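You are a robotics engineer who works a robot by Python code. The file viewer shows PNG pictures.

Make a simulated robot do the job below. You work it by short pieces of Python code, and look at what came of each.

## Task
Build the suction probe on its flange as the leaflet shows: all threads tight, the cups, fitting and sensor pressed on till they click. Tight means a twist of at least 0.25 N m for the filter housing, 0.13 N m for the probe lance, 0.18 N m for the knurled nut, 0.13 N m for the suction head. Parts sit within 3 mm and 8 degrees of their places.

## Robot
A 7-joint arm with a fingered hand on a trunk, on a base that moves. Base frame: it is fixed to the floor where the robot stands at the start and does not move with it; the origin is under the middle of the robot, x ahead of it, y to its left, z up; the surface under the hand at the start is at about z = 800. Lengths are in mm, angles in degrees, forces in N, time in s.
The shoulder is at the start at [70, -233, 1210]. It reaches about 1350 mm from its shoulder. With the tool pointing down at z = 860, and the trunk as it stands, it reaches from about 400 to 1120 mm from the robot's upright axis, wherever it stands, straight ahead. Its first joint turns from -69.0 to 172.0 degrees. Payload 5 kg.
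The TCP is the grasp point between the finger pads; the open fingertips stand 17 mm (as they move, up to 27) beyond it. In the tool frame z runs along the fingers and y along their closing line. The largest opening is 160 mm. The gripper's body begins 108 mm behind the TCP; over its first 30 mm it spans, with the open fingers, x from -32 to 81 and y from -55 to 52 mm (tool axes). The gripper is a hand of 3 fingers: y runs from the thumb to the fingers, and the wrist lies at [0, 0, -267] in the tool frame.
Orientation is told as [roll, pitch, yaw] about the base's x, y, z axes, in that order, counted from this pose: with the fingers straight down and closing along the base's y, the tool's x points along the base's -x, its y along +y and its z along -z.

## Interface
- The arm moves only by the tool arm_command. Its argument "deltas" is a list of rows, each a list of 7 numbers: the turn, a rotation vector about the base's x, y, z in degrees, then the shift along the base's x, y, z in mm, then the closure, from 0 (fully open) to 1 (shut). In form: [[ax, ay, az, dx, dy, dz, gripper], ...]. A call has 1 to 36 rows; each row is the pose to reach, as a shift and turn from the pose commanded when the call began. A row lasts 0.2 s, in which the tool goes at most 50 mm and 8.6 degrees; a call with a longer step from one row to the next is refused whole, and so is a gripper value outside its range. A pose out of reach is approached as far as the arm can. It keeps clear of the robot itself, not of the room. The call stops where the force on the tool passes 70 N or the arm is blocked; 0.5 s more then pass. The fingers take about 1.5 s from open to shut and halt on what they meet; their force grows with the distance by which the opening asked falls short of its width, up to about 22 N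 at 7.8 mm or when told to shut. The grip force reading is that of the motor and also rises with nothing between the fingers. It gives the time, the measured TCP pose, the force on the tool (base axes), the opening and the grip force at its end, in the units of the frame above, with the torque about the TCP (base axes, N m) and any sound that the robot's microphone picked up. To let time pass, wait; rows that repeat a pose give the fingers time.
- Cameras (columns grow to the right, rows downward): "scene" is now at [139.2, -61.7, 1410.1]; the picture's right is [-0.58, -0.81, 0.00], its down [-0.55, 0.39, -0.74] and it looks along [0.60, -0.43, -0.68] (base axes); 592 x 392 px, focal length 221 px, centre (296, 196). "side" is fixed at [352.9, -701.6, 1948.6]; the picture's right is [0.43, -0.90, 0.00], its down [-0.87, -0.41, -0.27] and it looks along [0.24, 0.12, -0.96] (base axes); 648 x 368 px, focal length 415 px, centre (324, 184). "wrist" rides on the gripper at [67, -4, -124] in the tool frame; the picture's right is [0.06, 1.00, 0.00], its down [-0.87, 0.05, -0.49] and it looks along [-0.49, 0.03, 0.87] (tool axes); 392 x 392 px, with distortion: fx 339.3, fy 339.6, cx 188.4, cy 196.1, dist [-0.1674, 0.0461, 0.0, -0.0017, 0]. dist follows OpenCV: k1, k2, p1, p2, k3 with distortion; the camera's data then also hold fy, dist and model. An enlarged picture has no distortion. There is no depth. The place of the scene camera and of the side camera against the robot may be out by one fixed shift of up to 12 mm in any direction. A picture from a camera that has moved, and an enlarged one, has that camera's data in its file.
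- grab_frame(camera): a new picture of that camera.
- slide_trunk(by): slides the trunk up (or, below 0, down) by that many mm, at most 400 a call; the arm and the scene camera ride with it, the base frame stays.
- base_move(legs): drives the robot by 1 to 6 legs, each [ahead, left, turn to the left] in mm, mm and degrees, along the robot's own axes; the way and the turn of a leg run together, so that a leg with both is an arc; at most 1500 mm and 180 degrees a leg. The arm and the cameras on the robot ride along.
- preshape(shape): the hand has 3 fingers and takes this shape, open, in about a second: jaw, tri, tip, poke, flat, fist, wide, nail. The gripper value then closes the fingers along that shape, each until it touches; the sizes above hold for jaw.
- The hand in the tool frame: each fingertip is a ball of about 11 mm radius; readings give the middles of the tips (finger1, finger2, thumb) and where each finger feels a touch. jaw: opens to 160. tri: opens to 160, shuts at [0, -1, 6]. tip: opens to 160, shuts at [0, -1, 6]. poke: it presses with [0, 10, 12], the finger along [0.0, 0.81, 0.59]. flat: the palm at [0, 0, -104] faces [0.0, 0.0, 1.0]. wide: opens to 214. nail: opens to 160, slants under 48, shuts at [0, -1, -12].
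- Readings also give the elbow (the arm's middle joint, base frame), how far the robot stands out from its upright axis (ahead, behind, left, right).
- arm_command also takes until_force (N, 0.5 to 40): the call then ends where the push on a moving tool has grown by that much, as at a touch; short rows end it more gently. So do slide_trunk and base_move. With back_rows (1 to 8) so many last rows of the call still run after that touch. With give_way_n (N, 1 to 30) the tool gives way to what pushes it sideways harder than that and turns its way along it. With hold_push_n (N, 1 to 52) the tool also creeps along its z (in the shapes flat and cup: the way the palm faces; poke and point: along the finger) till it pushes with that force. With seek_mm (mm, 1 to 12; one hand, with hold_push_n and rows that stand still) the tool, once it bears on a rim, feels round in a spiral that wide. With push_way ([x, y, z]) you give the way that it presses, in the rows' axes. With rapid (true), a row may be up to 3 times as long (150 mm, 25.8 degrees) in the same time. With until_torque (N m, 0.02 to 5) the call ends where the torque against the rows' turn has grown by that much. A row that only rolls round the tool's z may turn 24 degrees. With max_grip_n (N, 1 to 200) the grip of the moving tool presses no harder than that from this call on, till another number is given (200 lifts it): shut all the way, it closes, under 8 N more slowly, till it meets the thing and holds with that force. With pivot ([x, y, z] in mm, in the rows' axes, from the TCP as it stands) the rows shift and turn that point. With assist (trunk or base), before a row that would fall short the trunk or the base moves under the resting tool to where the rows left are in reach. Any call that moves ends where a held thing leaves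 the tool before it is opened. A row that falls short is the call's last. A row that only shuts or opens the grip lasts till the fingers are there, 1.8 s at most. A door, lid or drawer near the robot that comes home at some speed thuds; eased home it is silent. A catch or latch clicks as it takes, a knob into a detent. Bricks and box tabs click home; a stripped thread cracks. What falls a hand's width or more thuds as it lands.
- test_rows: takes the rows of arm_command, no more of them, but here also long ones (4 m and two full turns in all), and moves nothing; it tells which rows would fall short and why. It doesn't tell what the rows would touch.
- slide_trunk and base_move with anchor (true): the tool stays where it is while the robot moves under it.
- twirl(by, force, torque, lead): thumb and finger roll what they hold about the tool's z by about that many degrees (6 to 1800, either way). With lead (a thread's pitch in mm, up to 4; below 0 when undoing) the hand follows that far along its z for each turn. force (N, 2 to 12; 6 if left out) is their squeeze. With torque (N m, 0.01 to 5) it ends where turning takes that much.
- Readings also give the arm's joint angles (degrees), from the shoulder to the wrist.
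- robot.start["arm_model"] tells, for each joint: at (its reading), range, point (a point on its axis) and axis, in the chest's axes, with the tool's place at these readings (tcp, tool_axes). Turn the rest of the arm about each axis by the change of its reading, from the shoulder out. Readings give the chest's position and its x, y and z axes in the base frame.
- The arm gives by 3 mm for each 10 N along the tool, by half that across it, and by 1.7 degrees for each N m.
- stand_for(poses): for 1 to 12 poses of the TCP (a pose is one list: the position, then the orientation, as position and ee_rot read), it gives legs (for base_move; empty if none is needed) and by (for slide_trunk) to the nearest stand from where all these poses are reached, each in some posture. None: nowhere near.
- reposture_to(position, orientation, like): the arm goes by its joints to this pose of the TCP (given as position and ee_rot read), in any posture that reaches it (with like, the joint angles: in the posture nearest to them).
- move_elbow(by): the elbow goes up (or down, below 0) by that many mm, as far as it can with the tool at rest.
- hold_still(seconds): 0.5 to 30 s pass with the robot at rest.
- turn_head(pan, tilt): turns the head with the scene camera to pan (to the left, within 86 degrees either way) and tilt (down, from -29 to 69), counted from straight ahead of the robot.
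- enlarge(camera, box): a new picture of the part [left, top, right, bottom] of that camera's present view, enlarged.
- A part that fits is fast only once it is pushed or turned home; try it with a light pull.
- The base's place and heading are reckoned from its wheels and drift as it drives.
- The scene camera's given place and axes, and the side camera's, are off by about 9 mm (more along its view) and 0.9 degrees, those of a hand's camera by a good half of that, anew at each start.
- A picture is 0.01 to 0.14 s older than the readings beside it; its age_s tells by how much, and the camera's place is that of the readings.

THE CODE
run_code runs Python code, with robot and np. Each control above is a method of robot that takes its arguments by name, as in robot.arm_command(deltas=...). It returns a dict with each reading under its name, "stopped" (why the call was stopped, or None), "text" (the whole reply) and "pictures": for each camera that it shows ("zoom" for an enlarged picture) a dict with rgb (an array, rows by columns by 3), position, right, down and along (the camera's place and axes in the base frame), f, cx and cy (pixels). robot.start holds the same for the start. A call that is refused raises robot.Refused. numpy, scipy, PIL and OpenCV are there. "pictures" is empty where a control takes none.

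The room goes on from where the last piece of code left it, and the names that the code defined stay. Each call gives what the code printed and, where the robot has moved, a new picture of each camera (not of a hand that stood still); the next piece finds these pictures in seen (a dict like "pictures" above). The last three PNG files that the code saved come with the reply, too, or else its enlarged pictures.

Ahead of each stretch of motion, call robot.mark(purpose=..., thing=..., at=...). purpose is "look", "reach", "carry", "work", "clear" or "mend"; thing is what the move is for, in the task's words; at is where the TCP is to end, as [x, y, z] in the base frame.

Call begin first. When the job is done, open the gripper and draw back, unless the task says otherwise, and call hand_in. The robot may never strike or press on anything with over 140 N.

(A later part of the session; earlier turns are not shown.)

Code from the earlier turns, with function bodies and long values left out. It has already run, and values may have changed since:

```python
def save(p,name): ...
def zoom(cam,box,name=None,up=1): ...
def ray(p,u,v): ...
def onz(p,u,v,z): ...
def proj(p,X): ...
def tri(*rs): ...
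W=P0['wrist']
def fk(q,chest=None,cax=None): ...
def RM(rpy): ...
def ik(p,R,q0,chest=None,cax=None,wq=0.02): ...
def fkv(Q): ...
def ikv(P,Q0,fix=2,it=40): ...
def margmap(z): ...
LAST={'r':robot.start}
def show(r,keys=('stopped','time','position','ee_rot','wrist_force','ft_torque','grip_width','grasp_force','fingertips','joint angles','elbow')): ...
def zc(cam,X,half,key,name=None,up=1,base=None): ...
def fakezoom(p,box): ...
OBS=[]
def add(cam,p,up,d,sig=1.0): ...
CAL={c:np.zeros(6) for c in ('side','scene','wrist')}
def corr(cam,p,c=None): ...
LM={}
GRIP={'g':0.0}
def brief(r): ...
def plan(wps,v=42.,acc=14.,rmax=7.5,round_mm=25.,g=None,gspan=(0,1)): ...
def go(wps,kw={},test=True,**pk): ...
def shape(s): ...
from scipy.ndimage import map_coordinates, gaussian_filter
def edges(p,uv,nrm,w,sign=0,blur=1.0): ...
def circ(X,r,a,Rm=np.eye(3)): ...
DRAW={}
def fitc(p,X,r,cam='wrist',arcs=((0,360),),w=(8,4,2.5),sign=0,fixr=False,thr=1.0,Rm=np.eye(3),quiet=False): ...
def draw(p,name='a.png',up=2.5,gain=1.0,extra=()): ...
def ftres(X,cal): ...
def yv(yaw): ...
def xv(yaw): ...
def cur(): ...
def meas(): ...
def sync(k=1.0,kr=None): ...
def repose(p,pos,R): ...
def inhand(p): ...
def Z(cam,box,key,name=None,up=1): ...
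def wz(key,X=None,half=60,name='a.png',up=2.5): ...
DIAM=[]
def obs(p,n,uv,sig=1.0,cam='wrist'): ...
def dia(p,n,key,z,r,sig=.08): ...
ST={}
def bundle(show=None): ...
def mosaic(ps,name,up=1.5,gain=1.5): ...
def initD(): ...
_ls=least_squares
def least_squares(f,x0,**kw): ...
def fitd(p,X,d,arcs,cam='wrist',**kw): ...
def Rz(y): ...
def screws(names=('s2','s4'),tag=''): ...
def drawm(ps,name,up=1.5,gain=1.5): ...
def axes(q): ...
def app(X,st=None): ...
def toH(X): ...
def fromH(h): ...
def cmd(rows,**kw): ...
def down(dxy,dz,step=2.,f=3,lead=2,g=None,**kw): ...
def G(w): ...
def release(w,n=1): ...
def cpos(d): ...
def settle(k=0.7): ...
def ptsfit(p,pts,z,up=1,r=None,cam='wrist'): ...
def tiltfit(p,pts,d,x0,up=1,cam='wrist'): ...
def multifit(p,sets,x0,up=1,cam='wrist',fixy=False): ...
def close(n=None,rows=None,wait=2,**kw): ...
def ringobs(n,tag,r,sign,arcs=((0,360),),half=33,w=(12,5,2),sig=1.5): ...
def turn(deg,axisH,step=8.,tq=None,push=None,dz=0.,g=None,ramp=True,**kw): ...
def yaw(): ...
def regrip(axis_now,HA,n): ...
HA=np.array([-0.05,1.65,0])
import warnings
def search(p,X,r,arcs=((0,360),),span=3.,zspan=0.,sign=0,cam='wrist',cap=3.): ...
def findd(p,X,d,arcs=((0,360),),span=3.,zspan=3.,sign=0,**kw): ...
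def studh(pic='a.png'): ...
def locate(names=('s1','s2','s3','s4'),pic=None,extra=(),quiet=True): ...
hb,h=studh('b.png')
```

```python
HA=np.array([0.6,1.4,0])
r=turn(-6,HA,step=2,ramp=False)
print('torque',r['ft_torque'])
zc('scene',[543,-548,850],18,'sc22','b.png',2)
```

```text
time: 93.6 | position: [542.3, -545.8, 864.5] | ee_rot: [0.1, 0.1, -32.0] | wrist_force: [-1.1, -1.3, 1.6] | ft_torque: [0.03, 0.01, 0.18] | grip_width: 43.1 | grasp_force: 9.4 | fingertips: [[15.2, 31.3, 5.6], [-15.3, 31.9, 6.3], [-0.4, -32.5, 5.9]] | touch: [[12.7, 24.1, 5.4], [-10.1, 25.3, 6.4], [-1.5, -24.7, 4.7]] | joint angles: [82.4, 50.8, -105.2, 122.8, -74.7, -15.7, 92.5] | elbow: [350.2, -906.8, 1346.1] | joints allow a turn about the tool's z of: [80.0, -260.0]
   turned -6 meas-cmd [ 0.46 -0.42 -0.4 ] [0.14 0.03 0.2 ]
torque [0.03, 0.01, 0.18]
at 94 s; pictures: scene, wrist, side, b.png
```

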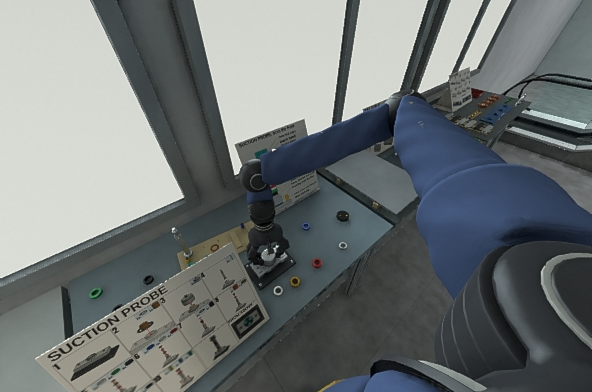

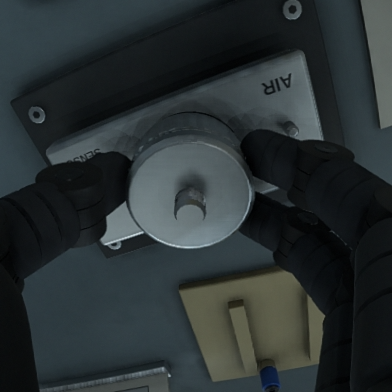

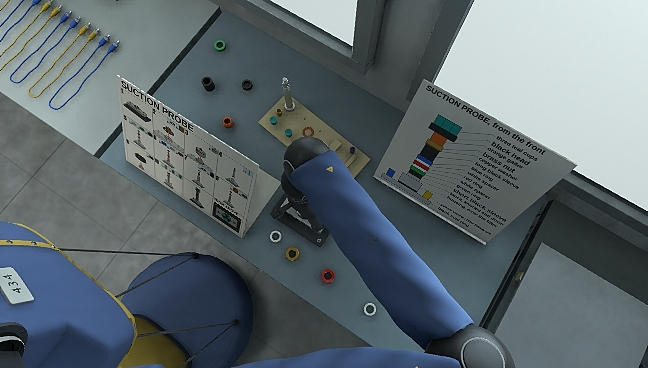

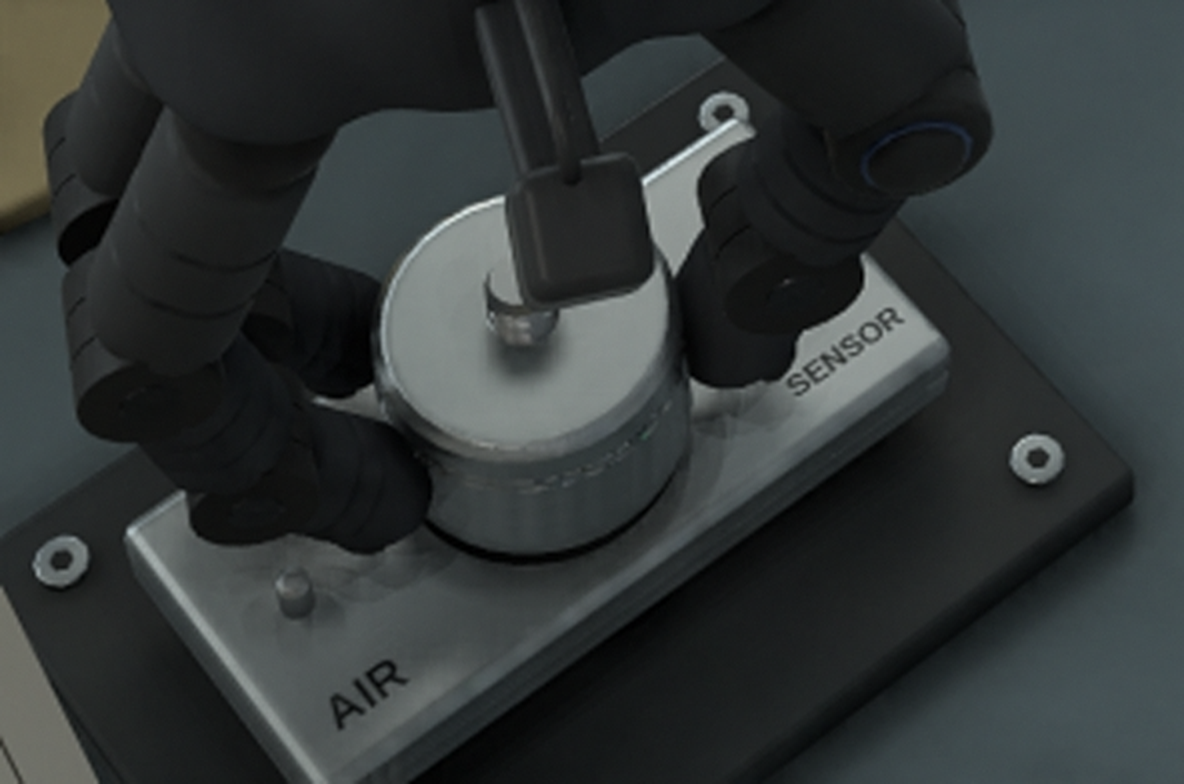

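```python
r=turn(-40,HA,step=2,tq=0.17,ramp=False,max_grip_n=12)
print('torque',r['ft_torque'])
```

```text
time: 95.8 | position: [541.6, -545.4, 864.5] | ee_rot: [0.3, 0.1, -41.7] | wrist_force: [-1.2, 2.1, 1.7] | ft_torque: [0.02, 0.0, 0.24] | grip_width: 41.8 | grasp_force: 11.9 | fingertips: [[15.2, 31.3, 5.6], [-15.3, 31.9, 6.3], [-0.4, -32.5, 5.9]] | touch: [[10.7, 23.6, 6.1], [-12.0, 25.3, 6.6], [0.6, -24.5, 5.1]] | joint angles: [85.0, 50.5, -108.6, 123.1, -72.4, -15.1, 102.4] | elbow: [357.3, -905.3, 1359.1] | joints allow a turn about the tool's z of: [70.0, -280.0] | stopped in row 6: the torque grew by the amount asked; the commanded pose is now the measured one
   turned -9.5 meas-cmd [-0.12 -0.24  0.  ] [ 0.29 -0.12  0.  ]
torque [0.02, 0.0, 0.24]
at 96 s; pictures: scene, wrist, side
```

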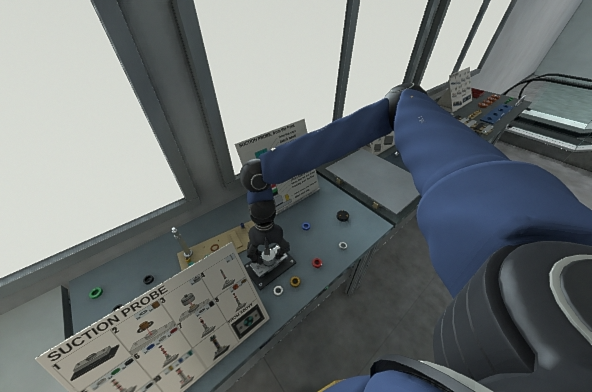

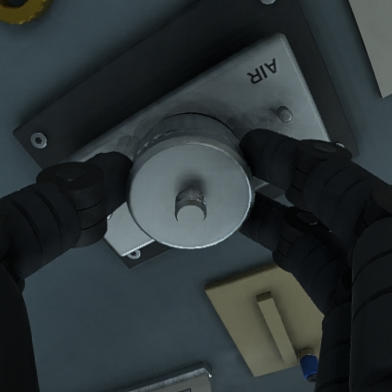

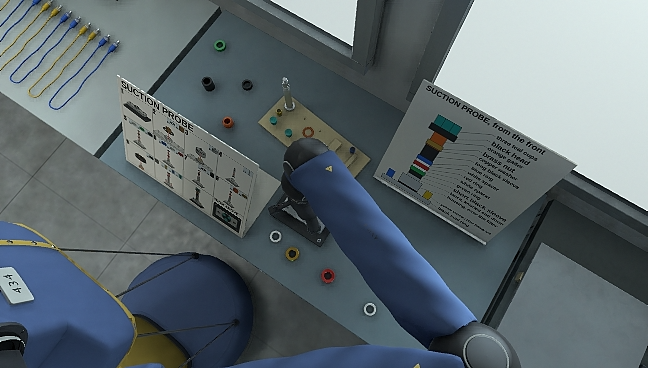

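```python
r=turn(-2.5,HA,step=1.25,ramp=False)
print('torque',r['ft_torque'],[robot.grab_frame(camera='wrist').get('ft_torque') for i in range(3)])
```

```text
time: 96.3 | position: [541.5, -545.4, 864.8] | ee_rot: [0.4, -0.1, -43.7] | wrist_force: [-2.3, 2.6, -0.3] | ft_torque: [0.07, 0.02, 0.42] | grip_width: 41.4 | grasp_force: 12.2 | fingertips: [[15.2, 31.3, 5.6], [-15.3, 31.9, 6.3], [-0.4, -32.5, 5.9]] | touch: [[10.5, 23.8, 5.5], [-10.8, 24.7, 5.9], [0.0, -24.0, 5.4]] | joint angles: [84.9, 50.5, -108.5, 123.3, -72.5, -15.4, 104.7] | elbow: [357.1, -902.8, 1356.4] | joints allow a turn about the tool's z of: [70.0, -280.0]
   turned -2.5 meas-cmd [-0.19 -0.3   0.3 ] [ 0.22 -0.35  0.5 ]
torque [0.07, 0.02, 0.42] [None, None, None]
at 96 s; pictures: scene, wrist, side
```

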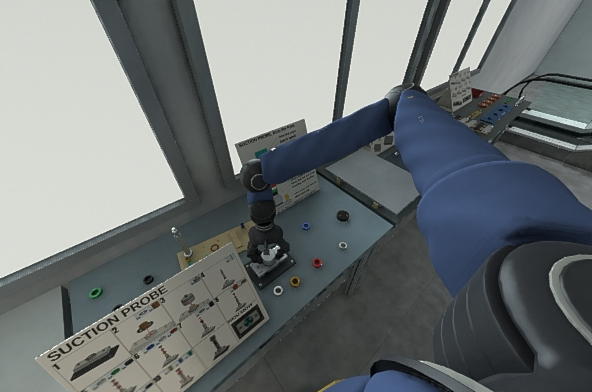

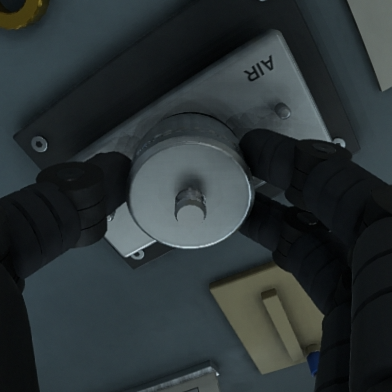

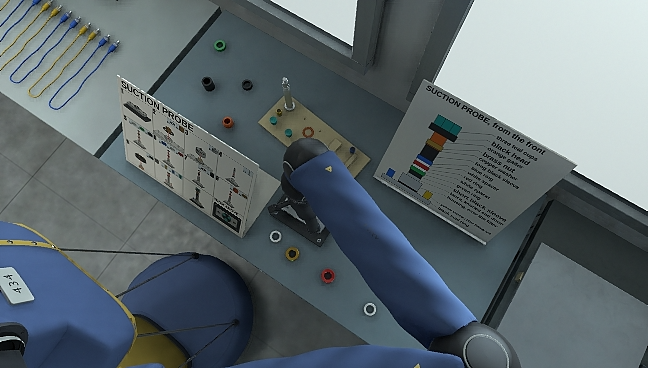

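```python
robot.mark(purpose='clear',thing='filter housing',at=[542,-545,915])
r=cmd(release(58))
hb,h=studh('c.png')
robot.mark(purpose='reach',thing='probe lance',at=[812,-352,886])
T=LM['lance']-3*yv(35)-55*xv(35);T[2]=890
r=go([(cur()[0]+[0,0,50],-40),((665,-530,920),-5),(T-30*xv(35)+[0,0,6],32),(T,35)],g=G(48),round_mm=15,v=36)
settle()
zc('scene',[543,-548,860],18,'sc23','b.png',2)
```

```text
time: 97.5 | position: [541.9, -545.8, 865.3] | ee_rot: [0.4, -0.1, -44.6] | wrist_force: [-1.0, 0.8, 0.2] | mean force: [-0.47, 0.65, -0.7] | ft_torque: [0.01, 0.0, 0.02] | grip_width: 57.6 | grasp_force: 0.1 | fingertips: [[14.9, 39.3, 7.2], [-15.1, 39.1, 7.6], [0.2, -40.9, 5.5]] | joint angles: [84.9, 50.5, -108.4, 123.3, -72.6, -15.5, 105.4] | elbow: [358.4, -906.2, 1355.8] | joints allow a turn about the tool's z of: [70.0, -280.0]
   meas-cmd [ 0.21 -0.7   0.8 ] [ 0.22 -0.35 -0.4 ] stopped: None
station [ 0.73  1.61 -1.38 -0.11 -0.01  0.11] ['s3', 's4'] res 1.4389830781604285
circle d=9.91 (10.01 at z=18.0) -> [ 0.41  1.72 19.07]
boss [  0.24   1.24 -18.16] stud [ 0.41  1.72 19.07] stud over boss 37.22
time: 100.8 | position: [768.8, -383.8, 891.0] | ee_rot: [0.4, -0.1, 34.7] | wrist_force: [0.6, 0.0, -1.0] | ft_torque: [0.04, 0.02, -0.01] | grip_width: 48.7 | grasp_force: 0.1 | fingertips: [[15.2, 34.9, 6.1], [-14.6, 35.1, 6.8], [0.3, -36.5, 5.8]] | joint angles: [92.8, 23.2, -112.8, 95.6, -67.9, 0.5, 27.2] | elbow: [544.5, -712.9, 1412.4] | joints allow a turn about the tool's z of: [150.0, -210.0]
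   meas-cmd [0.65 1.32 1.  ] [ 0.39  0.15 -0.3 ] stopped: None
settle [-0.21  0.76  0.66] -> [ 768.   -384.59  890.46]
at 101 s; pictures: scene, wrist, side, c.png, b.png
```

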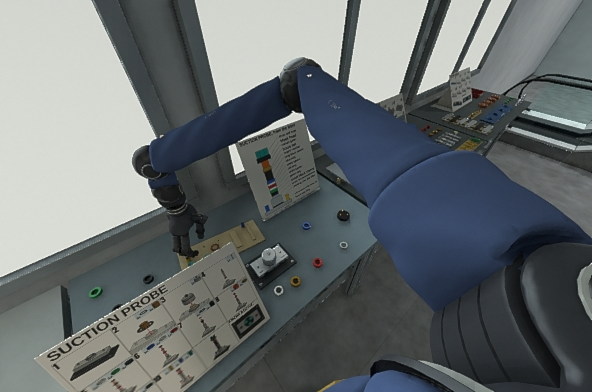

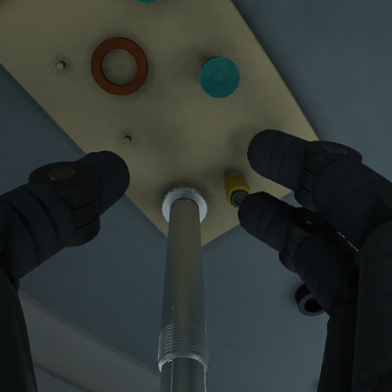

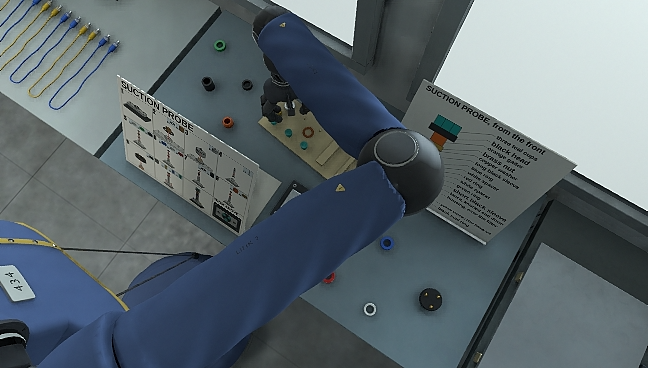

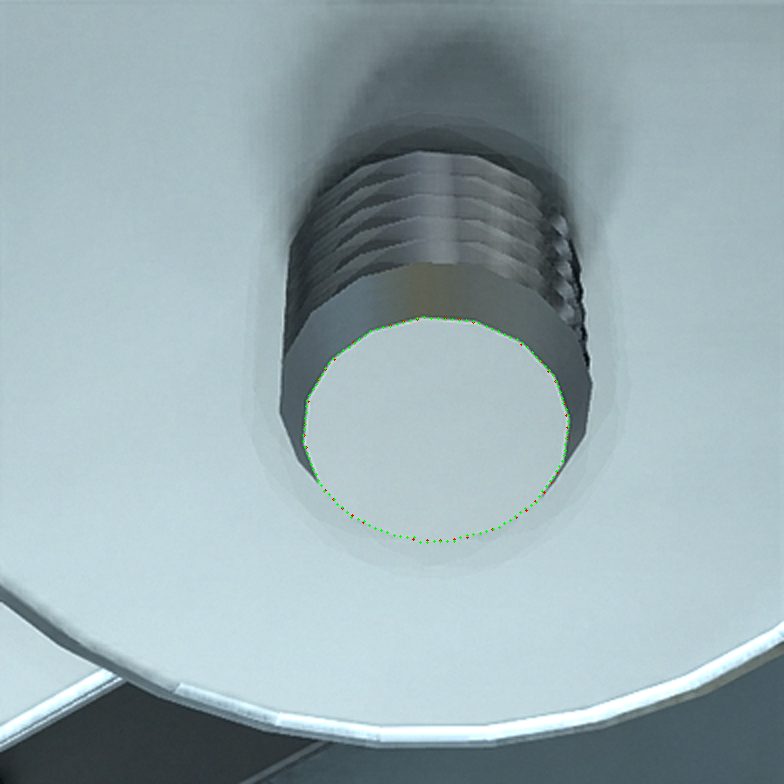

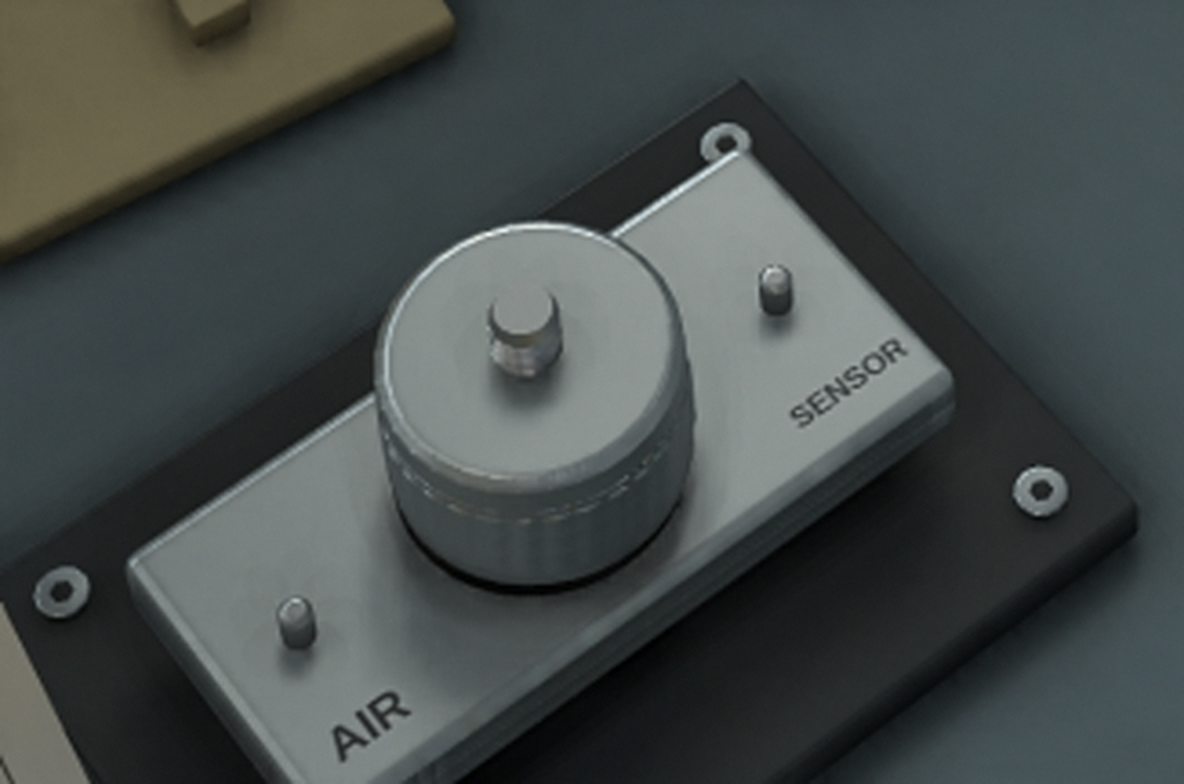

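```python
pl=Z('wrist',[135,160,235,260],'w24a');pt=Z('wrist',[130,292,230,392],'w24b');pm=Z('wrist',[75,172,295,392],'w24c')
pw=wz('w24w',LM['washer'],36,None);X,r_,uv=fitc(pw,search(pw,LM['washer'],11,sign=1),11,w=(4,2),sign=1);obs(pw,'washer',uv,1.5);dia(pw,'washer','washI',X[2],r_)
Xw,rw,_=fitc(pw,X,16.2,w=(5,2),sign=0)
pc1=wz('w24c1',LM['cup1'],33,None);X,r_,uv=fitc(pc1,search(pc1,LM['cup1'],10.7,arcs=((-60,150),)),10.7,arcs=((-60,150),),w=(4,2));obs(pc1,'cup1',uv,1.5);dia(pc1,'cup1','cupO',X[2],r_)
mosaic([pl,pt],'a.png',2.2,1.8);drawm([pw,pc1,pm],'b.png',1.5,1.8)
```

```text
circle [ 763.29 -439.24  810.99] d=22.48 n 103 med res 0.16
circle [ 763.56 -439.38  810.99] d=32.93 n 118 med res 0.43
circle [ 737.58 -336.57  832.67] d=38.98 n 14 med res 0.25
at 101 s; pictures: a.png, b.png
```

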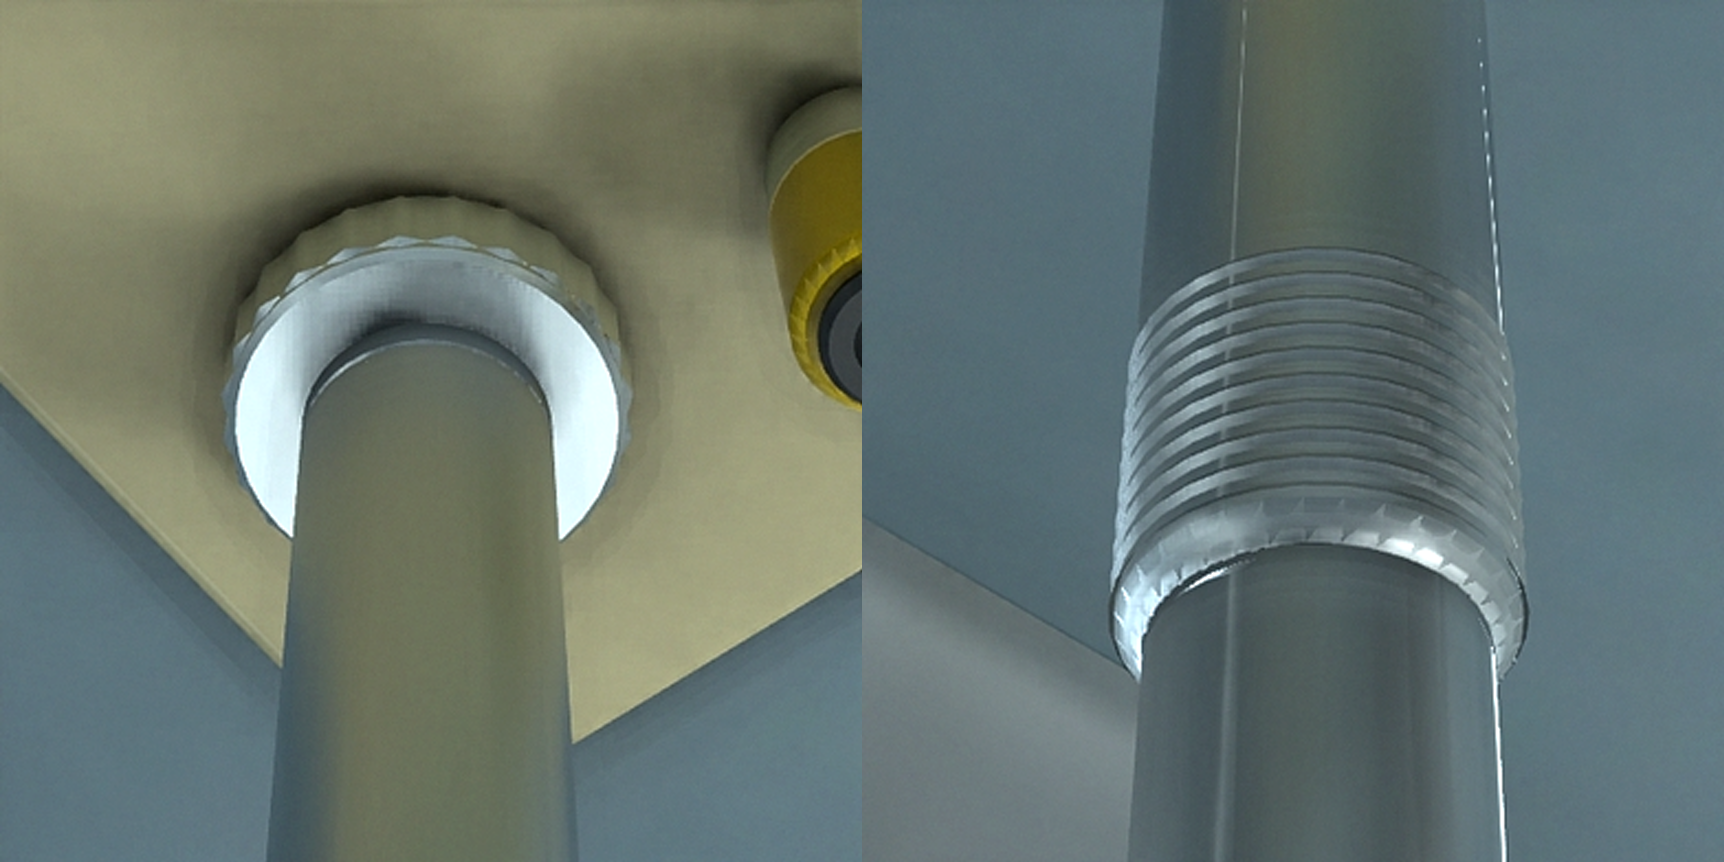

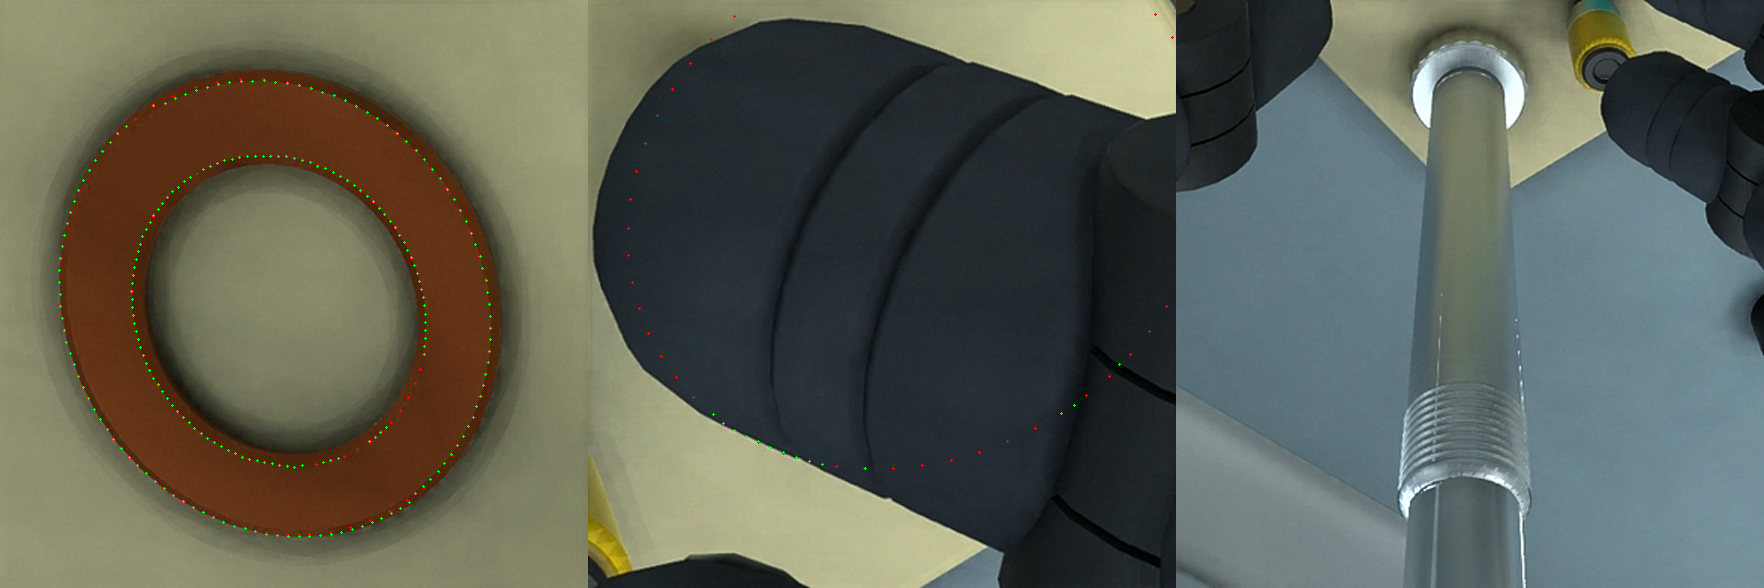

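```python
OBS[:]=[o for o in OBS if o[1] is not pc1];DIAM[:]=[d for d in DIAM if d[0] is not pc1]
def sil(q,X,ax,r,ts):
    o=q['position'];out=[]
    C=np.array(X)+np.outer(ts,ax);v=o-C;v=v-np.outer(v@ax,ax);L=np.linalg.norm(v,axis=1)[:,None];v/=L;w=np.cross(ax,v)
    for s in (1,-1): out.append(C+r*(v*(r/L)+s*w*np.sqrt(1-(r/L)**2)))
    return out
def fitcyl(segs,X,tilt=(0,0),free='xyr',w=(8,4,2),thr=.6):
    """segs: (picture, radius, t0, t1) along the axis from X; free: letters of x y r a(tilt x) b(tilt y)"""
    x=np.array([X[0],X[1],0.,tilt[0],tilt[1]]);idx=['xyrab'.index(c) for c in free]
    def model(x,p,r,t0,t1):
        ax=np.array([np.radians(x[3]),np.radians(x[4]),1.]);ax/=np.linalg.norm(ax);q=corr('wrist',p)
        return [proj(q,s) for s in sil(q,[x[0],x[1],X[2]],ax,r+x[2],np.linspace(t0,t1,30))]
    for wi in w:
        E=[]
        for p,r,t0,t1 in segs:
            for k,uv in enumerate(model(x,p,r,t0,t1)):
                tg=uv[-1]-uv[0];tg/=np.linalg.norm(tg);nn=np.tile([tg[1],-tg[0]],(len(uv),1));e,m=edges(p,uv,nn,wi);E.append((e,nn,m>thr))
        def f(y):
            xx=x.copy();xx[idx]=y;M=[uv for s in segs for uv in model(xx,*s)]
            return np.concatenate([((uv-e)*nn).sum(1)[ok] for uv,(e,nn,ok) in zip(M,E)])
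        s=_ls(f,x[idx],loss='cauchy',f_scale=.5);x[idx]=s.x
    M=[(sg[0],uv) for sg in segs for uv in model(x,*sg)]
    for (p,uv),(e,nn,ok) in zip(M,E): DRAW.setdefault(id(p),[]).append((uv,e[ok]))
    print('cyl xy',x[:2],'at z',X[2],'dr %.2f'%x[2],'tilt',x[3:],'n',len(s.fun),'med %.2f'%np.median(np.abs(s.fun)));return x
q=corr('wrist',pl)
Xb,rb,_=fitc(pl,onz(q,427/2.2,415/2.2,817),15.3,arcs=((60,170),(260,370)),w=(5,2),sign=-1)
x=fitcyl([(pl,10,5,40),(pt,10,92,108)],Xb,free='xyr')
ax=np.array([x[0],x[1],0])
def zof(p,u,v,ax,r,up):
    o,d=ray(corr('wrist',p),u/up,v/up);a=d[:2]@d[:2];b=(o-ax)[:2]@d[:2];c=(o-ax)[:2]@(o-ax)[:2]-r*r
    return (o+d*(-b-np.sqrt(b*b-a*c))/a)[2]
R_=10+x[2]
print('foot bottom',zof(pl,427,196,ax,16.4,2.2),'foot top',zof(pl,427,262,ax,rb,2.2),'shaft start',zof(pl,427,325,ax,R_,2.2))
print('thread start',zof(pt,1320-862,247,ax,R_,2.2),'end',zof(pt,1320-862,495,ax,R_,2.2),'thin start',zof(pt,1320-862,545,ax,8.2,2.2))
x2=fitcyl([(pt,8.2,138,146)],[ax[0],ax[1],817],free='r')
drawm([pl,pt],'a.png',2.2,1.8)
```

```text
circle [ 812.52 -351.45  817.  ] d=30.61 n 61 med res 0.11
cyl xy [1893077.63 1623742.58] at z 817.0 dr 68482.22 tilt [0. 0.] n 0 med nan
foot bottom nan foot top nan shaft start nan
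thread start nan end nan thin start nan
cyl xy [1893077.63 1623742.58] at z 817 dr 0.00 tilt [0. 0.] n 0 med nan
at 101 s; pictures: a.png
```

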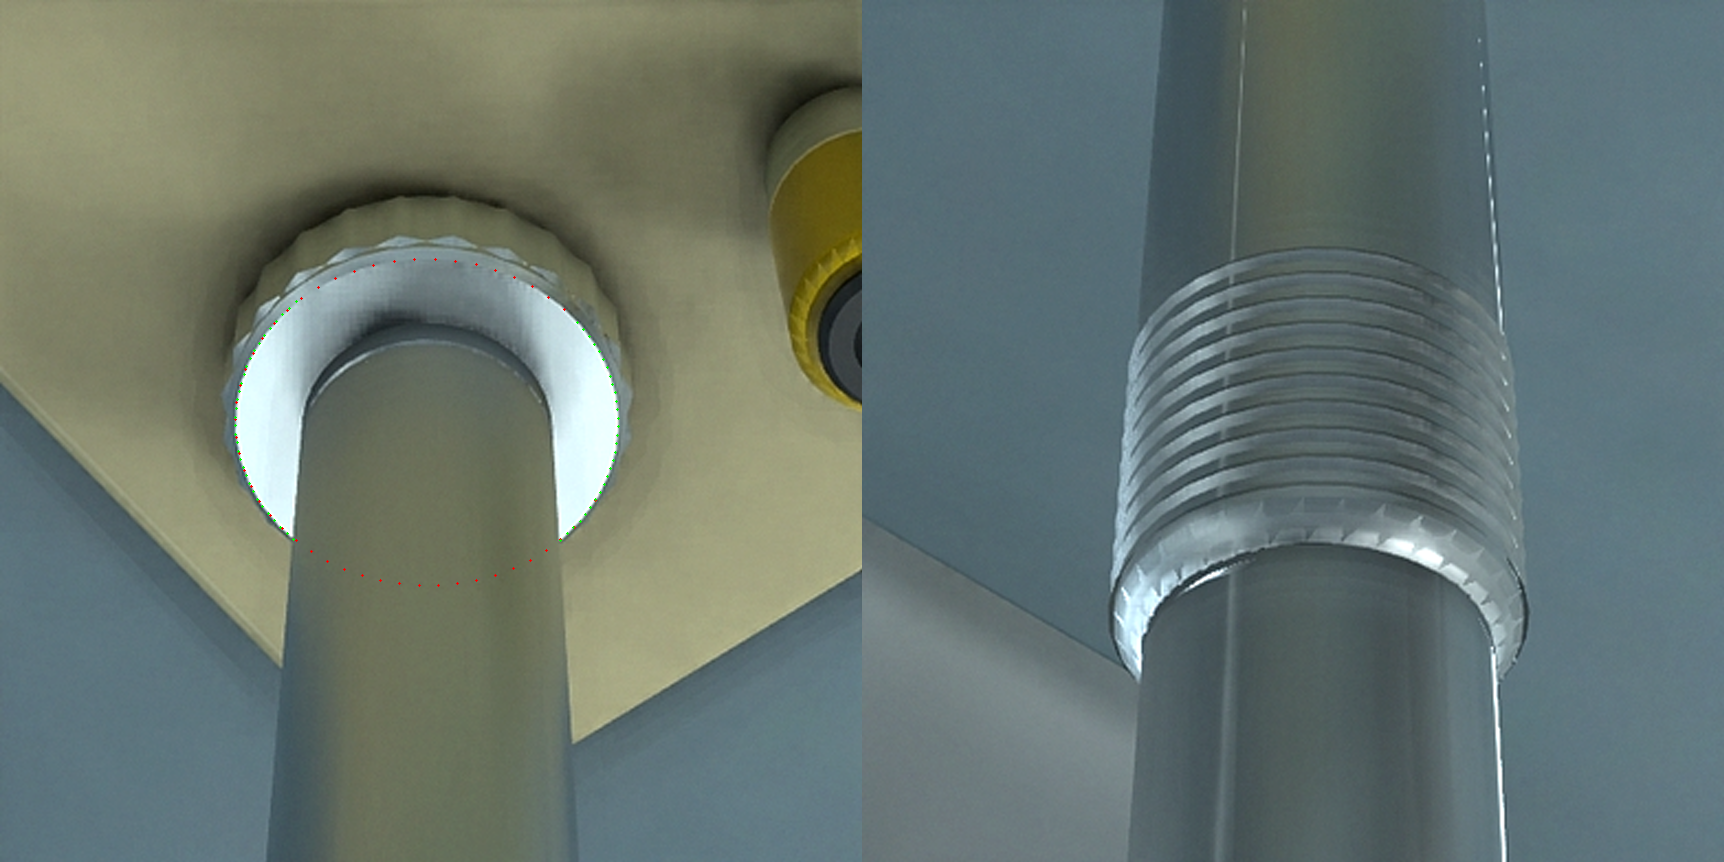

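```python
for zt in (817,819,821):
    Xb,rb,_=fitc(pl,onz(q,427/2.2,415/2.2,zt),15.3,arcs=((60,170),(260,370)),w=(5,2),sign=-1);DRAW.clear()
    ax=np.array([Xb[0],Xb[1],0]);print('  foot bottom',zof(pl,427,196,ax,rb*1.06,2.2))
Xb,rb,_=fitc(pl,onz(q,427/2.2,415/2.2,818),15.3,arcs=((60,170),(260,370)),w=(5,2),sign=-1);ax=np.array([Xb[0],Xb[1],0])
x=fitcyl([(pl,9.8,5,40),(pt,9.8,92,108)],Xb,free='r',w=(5,3,2));R_=9.8+x[2]
print('shaft d',2*R_,'start',zof(pl,427,325,ax,R_,2.2))
x2=fitcyl([(pt,8.2,138,146)],Xb,free='r');R2=8.2+x2[2];print('thin d',2*R2)
print('thread start',zof(pt,1320-862,247,ax,R_,2.2),'end',zof(pt,1320-862,495,ax,R_,2.2),'thin start',zof(pt,1320-862,545,ax,R2,2.2))
drawm([pl,pt],'a.png',2.2,1.8)
```

```text
circle [ 812.52 -351.45  817.  ] d=30.61 n 61 med res 0.11
  foot bottom 808.0367807389796
circle [ 811.54 -352.2   819.  ] d=30.30 n 61 med res 0.12
  foot bottom 810.1237183507536
circle [ 810.56 -352.95  821.  ] d=29.98 n 61 med res 0.08
  foot bottom 812.204435153334
circle [ 812.03 -351.82  818.  ] d=30.46 n 61 med res 0.13
cyl xy [ 812.03 -351.82] at z 818.0 dr 0.18 tilt [0. 0.] n 101 med 0.66
shaft d 19.963519228828932 start 819.0092200965219
cyl xy [ 812.03 -351.82] at z 818.0 dr 0.00 tilt [0. 0.] n 0 med nan
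thin d 16.4
thread start 921.8080100146084 end 935.92959582576 thin start 937.2471559772821
at 101 s; pictures: a.png
```

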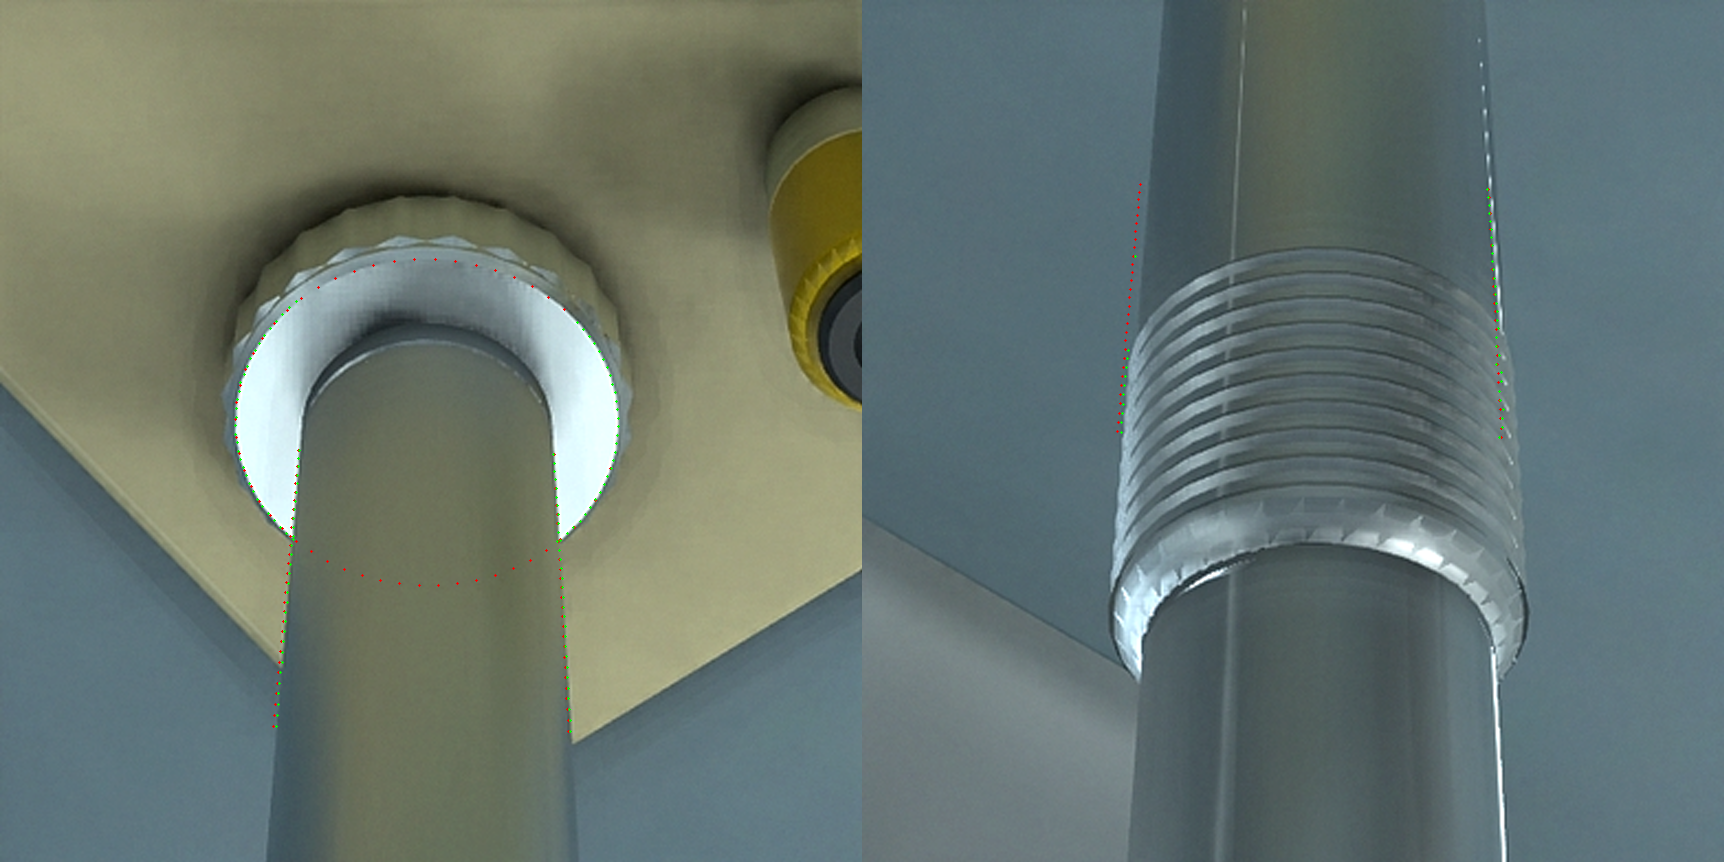

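```python
T=np.array([812.0,-351.8,886])-5.0*yv(35)
robot.mark(purpose='reach',thing='probe lance',at=T.tolist())
r=go([(T,35)],v=18,acc=7,g=G(34),gspan=(0.4,1))
p=Z('wrist',[95,60,295,260],'w25','a.png',2.5);ph=inhand(p);q=corr('wrist',ph)
Xf=findd(ph,toH([812,-351.8,818]),30.45,arcs=((110,250),),sign=-1,span=3,zspan=2);draw(ph,'a.png',2.5,1.6)
```

```text
time: 102.2 | position: [814.8, -354.3, 886.7] | ee_rot: [0.2, -0.1, 34.7] | wrist_force: [-0.1, 0.4, -0.3] | ft_torque: [0.01, -0.04, 0.0] | grip_width: 35.4 | grasp_force: 0.1 | fingertips: [[15.3, 27.9, 5.5], [-15.2, 28.5, 6.4], [0.1, -28.1, 3.6]] | joint angles: [91.9, 18.1, -112.2, 87.3, -68.3, 2.5, 24.6] | elbow: [565.0, -669.1, 1404.2] | joints allow a turn about the tool's z of: [150.0, -210.0]
   meas-cmd [-0.07  1.6   0.7 ] [ 0.22  0.03 -0.3 ] stopped: None
circle d=30.45 (29.52 at z=-69.0) -> [ -0.55   4.38 -75.08]
at 102 s; pictures: scene, wrist, side, a.png
```

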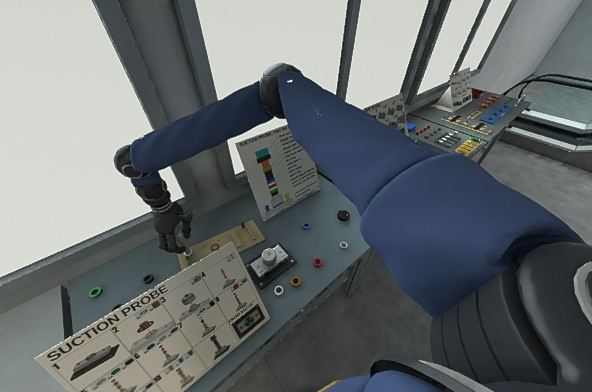

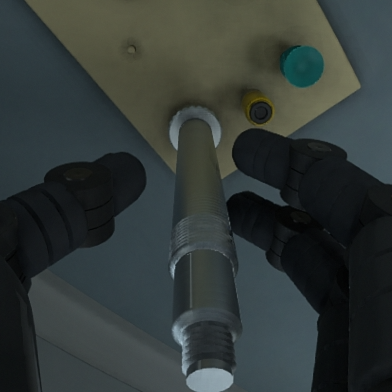

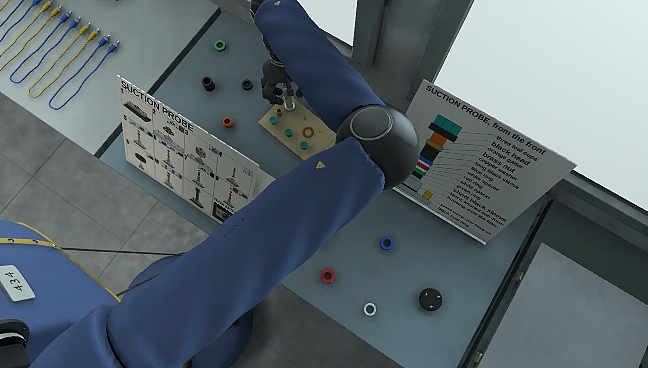

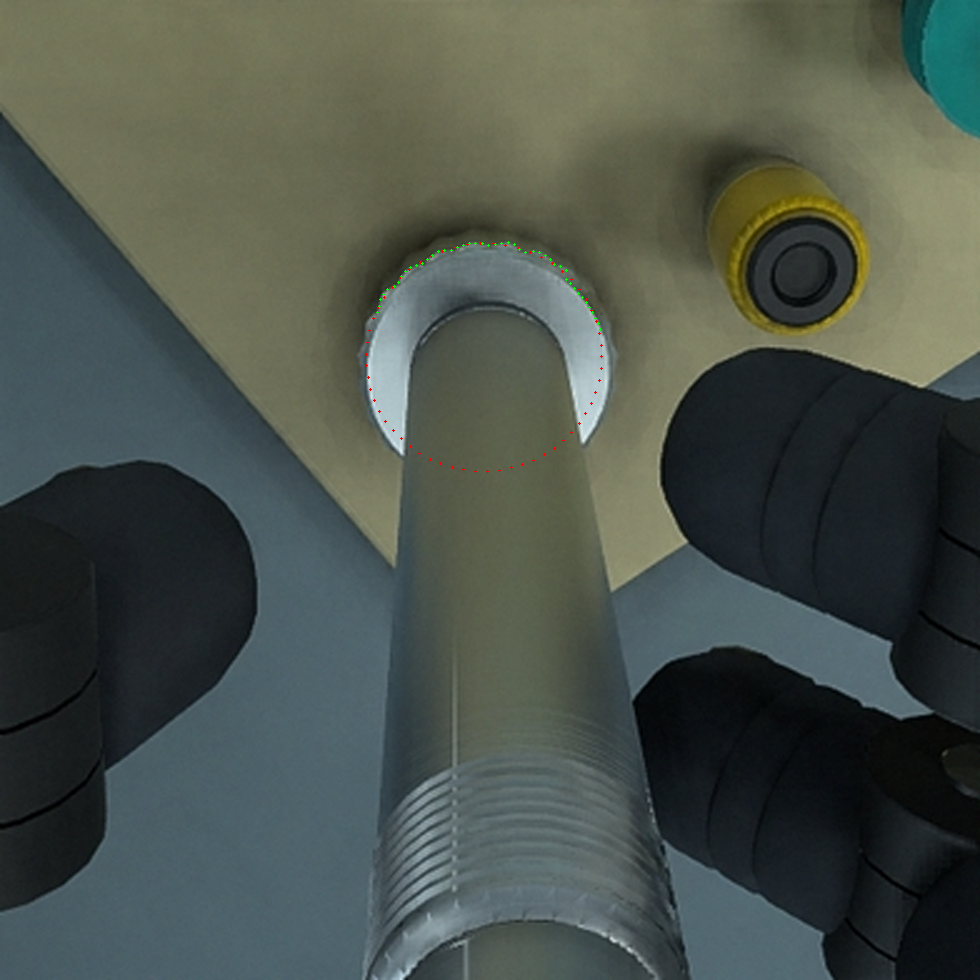

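```python
def lance_in_hand(gf,gt,pic='a.png'):
    p1=wz('_f',fromH(gf),40,None);h1=inhand(p1)
    F=findd(h1,gf,30.45,arcs=((55,130),(230,305)),sign=-1,span=3,zspan=2)
    p2=wz('_t',fromH(gt),45,None);h2=inhand(p2)
    Tp=findd(h2,gt,9.91,arcs=((60,300),),sign=-1,span=2.5,zspan=3)
    drawm([h1,h2],pic,2,1.6);print('len',np.linalg.norm(Tp-F),'tilt',np.degrees((Tp-F)[:2]/(Tp-F)[2]));return F,Tp
F,Tp=lance_in_hand(np.array([-0.5,4.4,-69]),np.array([-0.5,4.4,85]))
py=wz('w25y',LM['yellow'],33,None);X,r_,uv=fitc(py,search(py,LM['yellow'],6.3,sign=1),6.3,w=(4,2),sign=1)
pc1=wz('w25c1',LM['cup1'],33,None);X,r_,uv=fitc(pc1,search(pc1,LM['cup1'],10.7,arcs=((-30,180),)),10.7,arcs=((-30,180),),w=(4,2));obs(pc1,'cup1',uv,1.5);dia(pc1,'cup1','cupO',X[2],r_)
drawm([py,pc1],'b.png',1.5,1.8)
```

```text
circle d=30.45 (30.46 at z=-69.0) -> [ -0.63   4.75 -68.94]
circle d=9.91 (9.97 at z=84.0) -> [ 0.4   5.27 84.24]
len 153.18943963534616 tilt [0.39 0.2 ]
circle [ 776.06 -337.17  835.47] d=12.33 n 120 med res 0.27
circle [ 744.04 -335.5   832.67] d=21.37 n 70 med res 0.20
at 102 s; pictures: a.png, b.png
```

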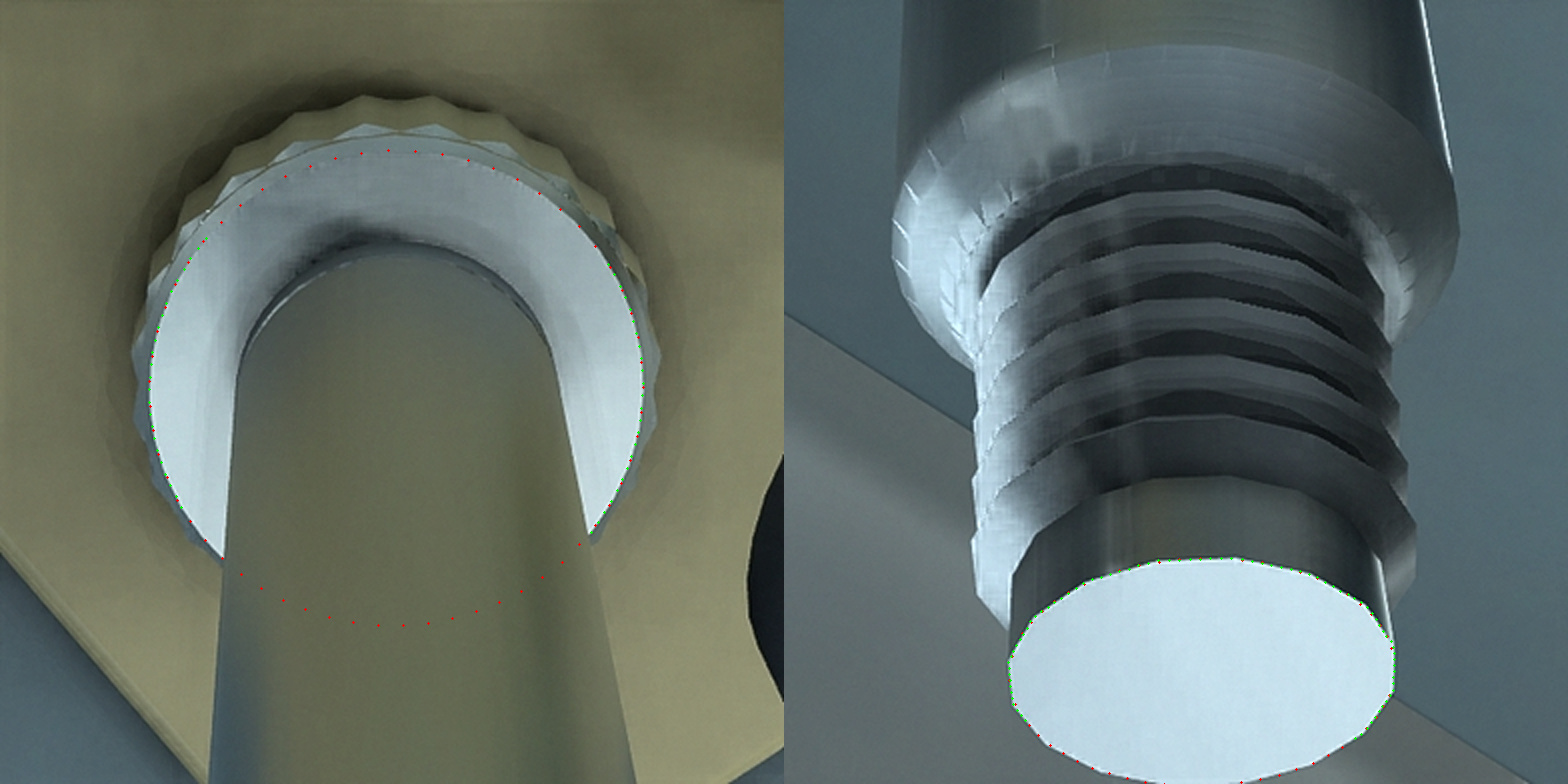

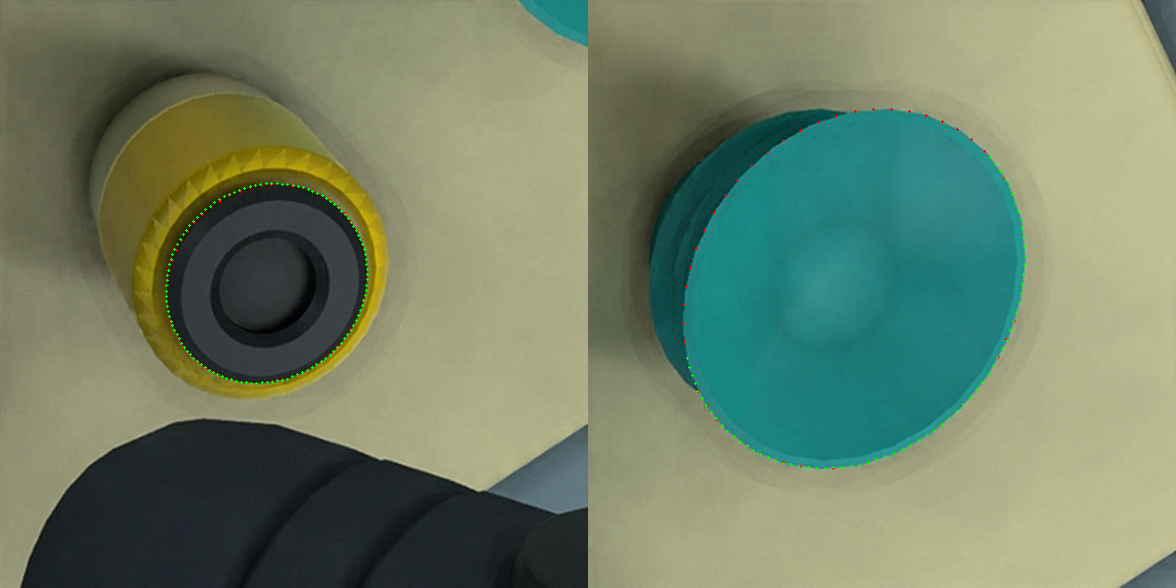

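```python
F0,Tp0=F.copy(),Tp.copy()
r=close(14,wait=3)
F,Tp=lance_in_hand(F0,Tp0)
```

```text
time: 104.0 | position: [814.7, -354.0, 886.5] | ee_rot: [0.2, -0.1, 34.7] | wrist_force: [0.0, -0.2, 0.5] | mean force: [-0.2, 0.15, 0.42] | ft_torque: [0.01, 0.01, -0.01] | grip_width: 8.0 | grasp_force: 9.8 | fingertips: [[15.2, 14.9, 6.8], [-14.8, 14.4, 5.9], [0.0, -14.6, 4.1]] | touch: [[7.9, 9.6, 6.3], [-7.7, 8.2, 5.9], [1.5, -5.5, 4.5]] | joint angles: [91.9, 18.1, -112.2, 87.4, -68.2, 2.5, 24.7] | elbow: [565.0, -669.1, 1404.2] | joints allow a turn about the tool's z of: [150.0, -210.0]
   meas-cmd [-0.17  1.9   0.5 ] [ 0.22  0.03 -0.3 ] stopped: None
circle d=30.45 (30.62 at z=-68.9) -> [ -0.77   3.29 -67.86]
circle d=9.91 (10.08 at z=84.2) -> [ 0.58  5.43 84.91]
len 152.79283935401443 tilt [0.51 0.8 ]
at 104 s; pictures: scene, wrist, side, a.png
```

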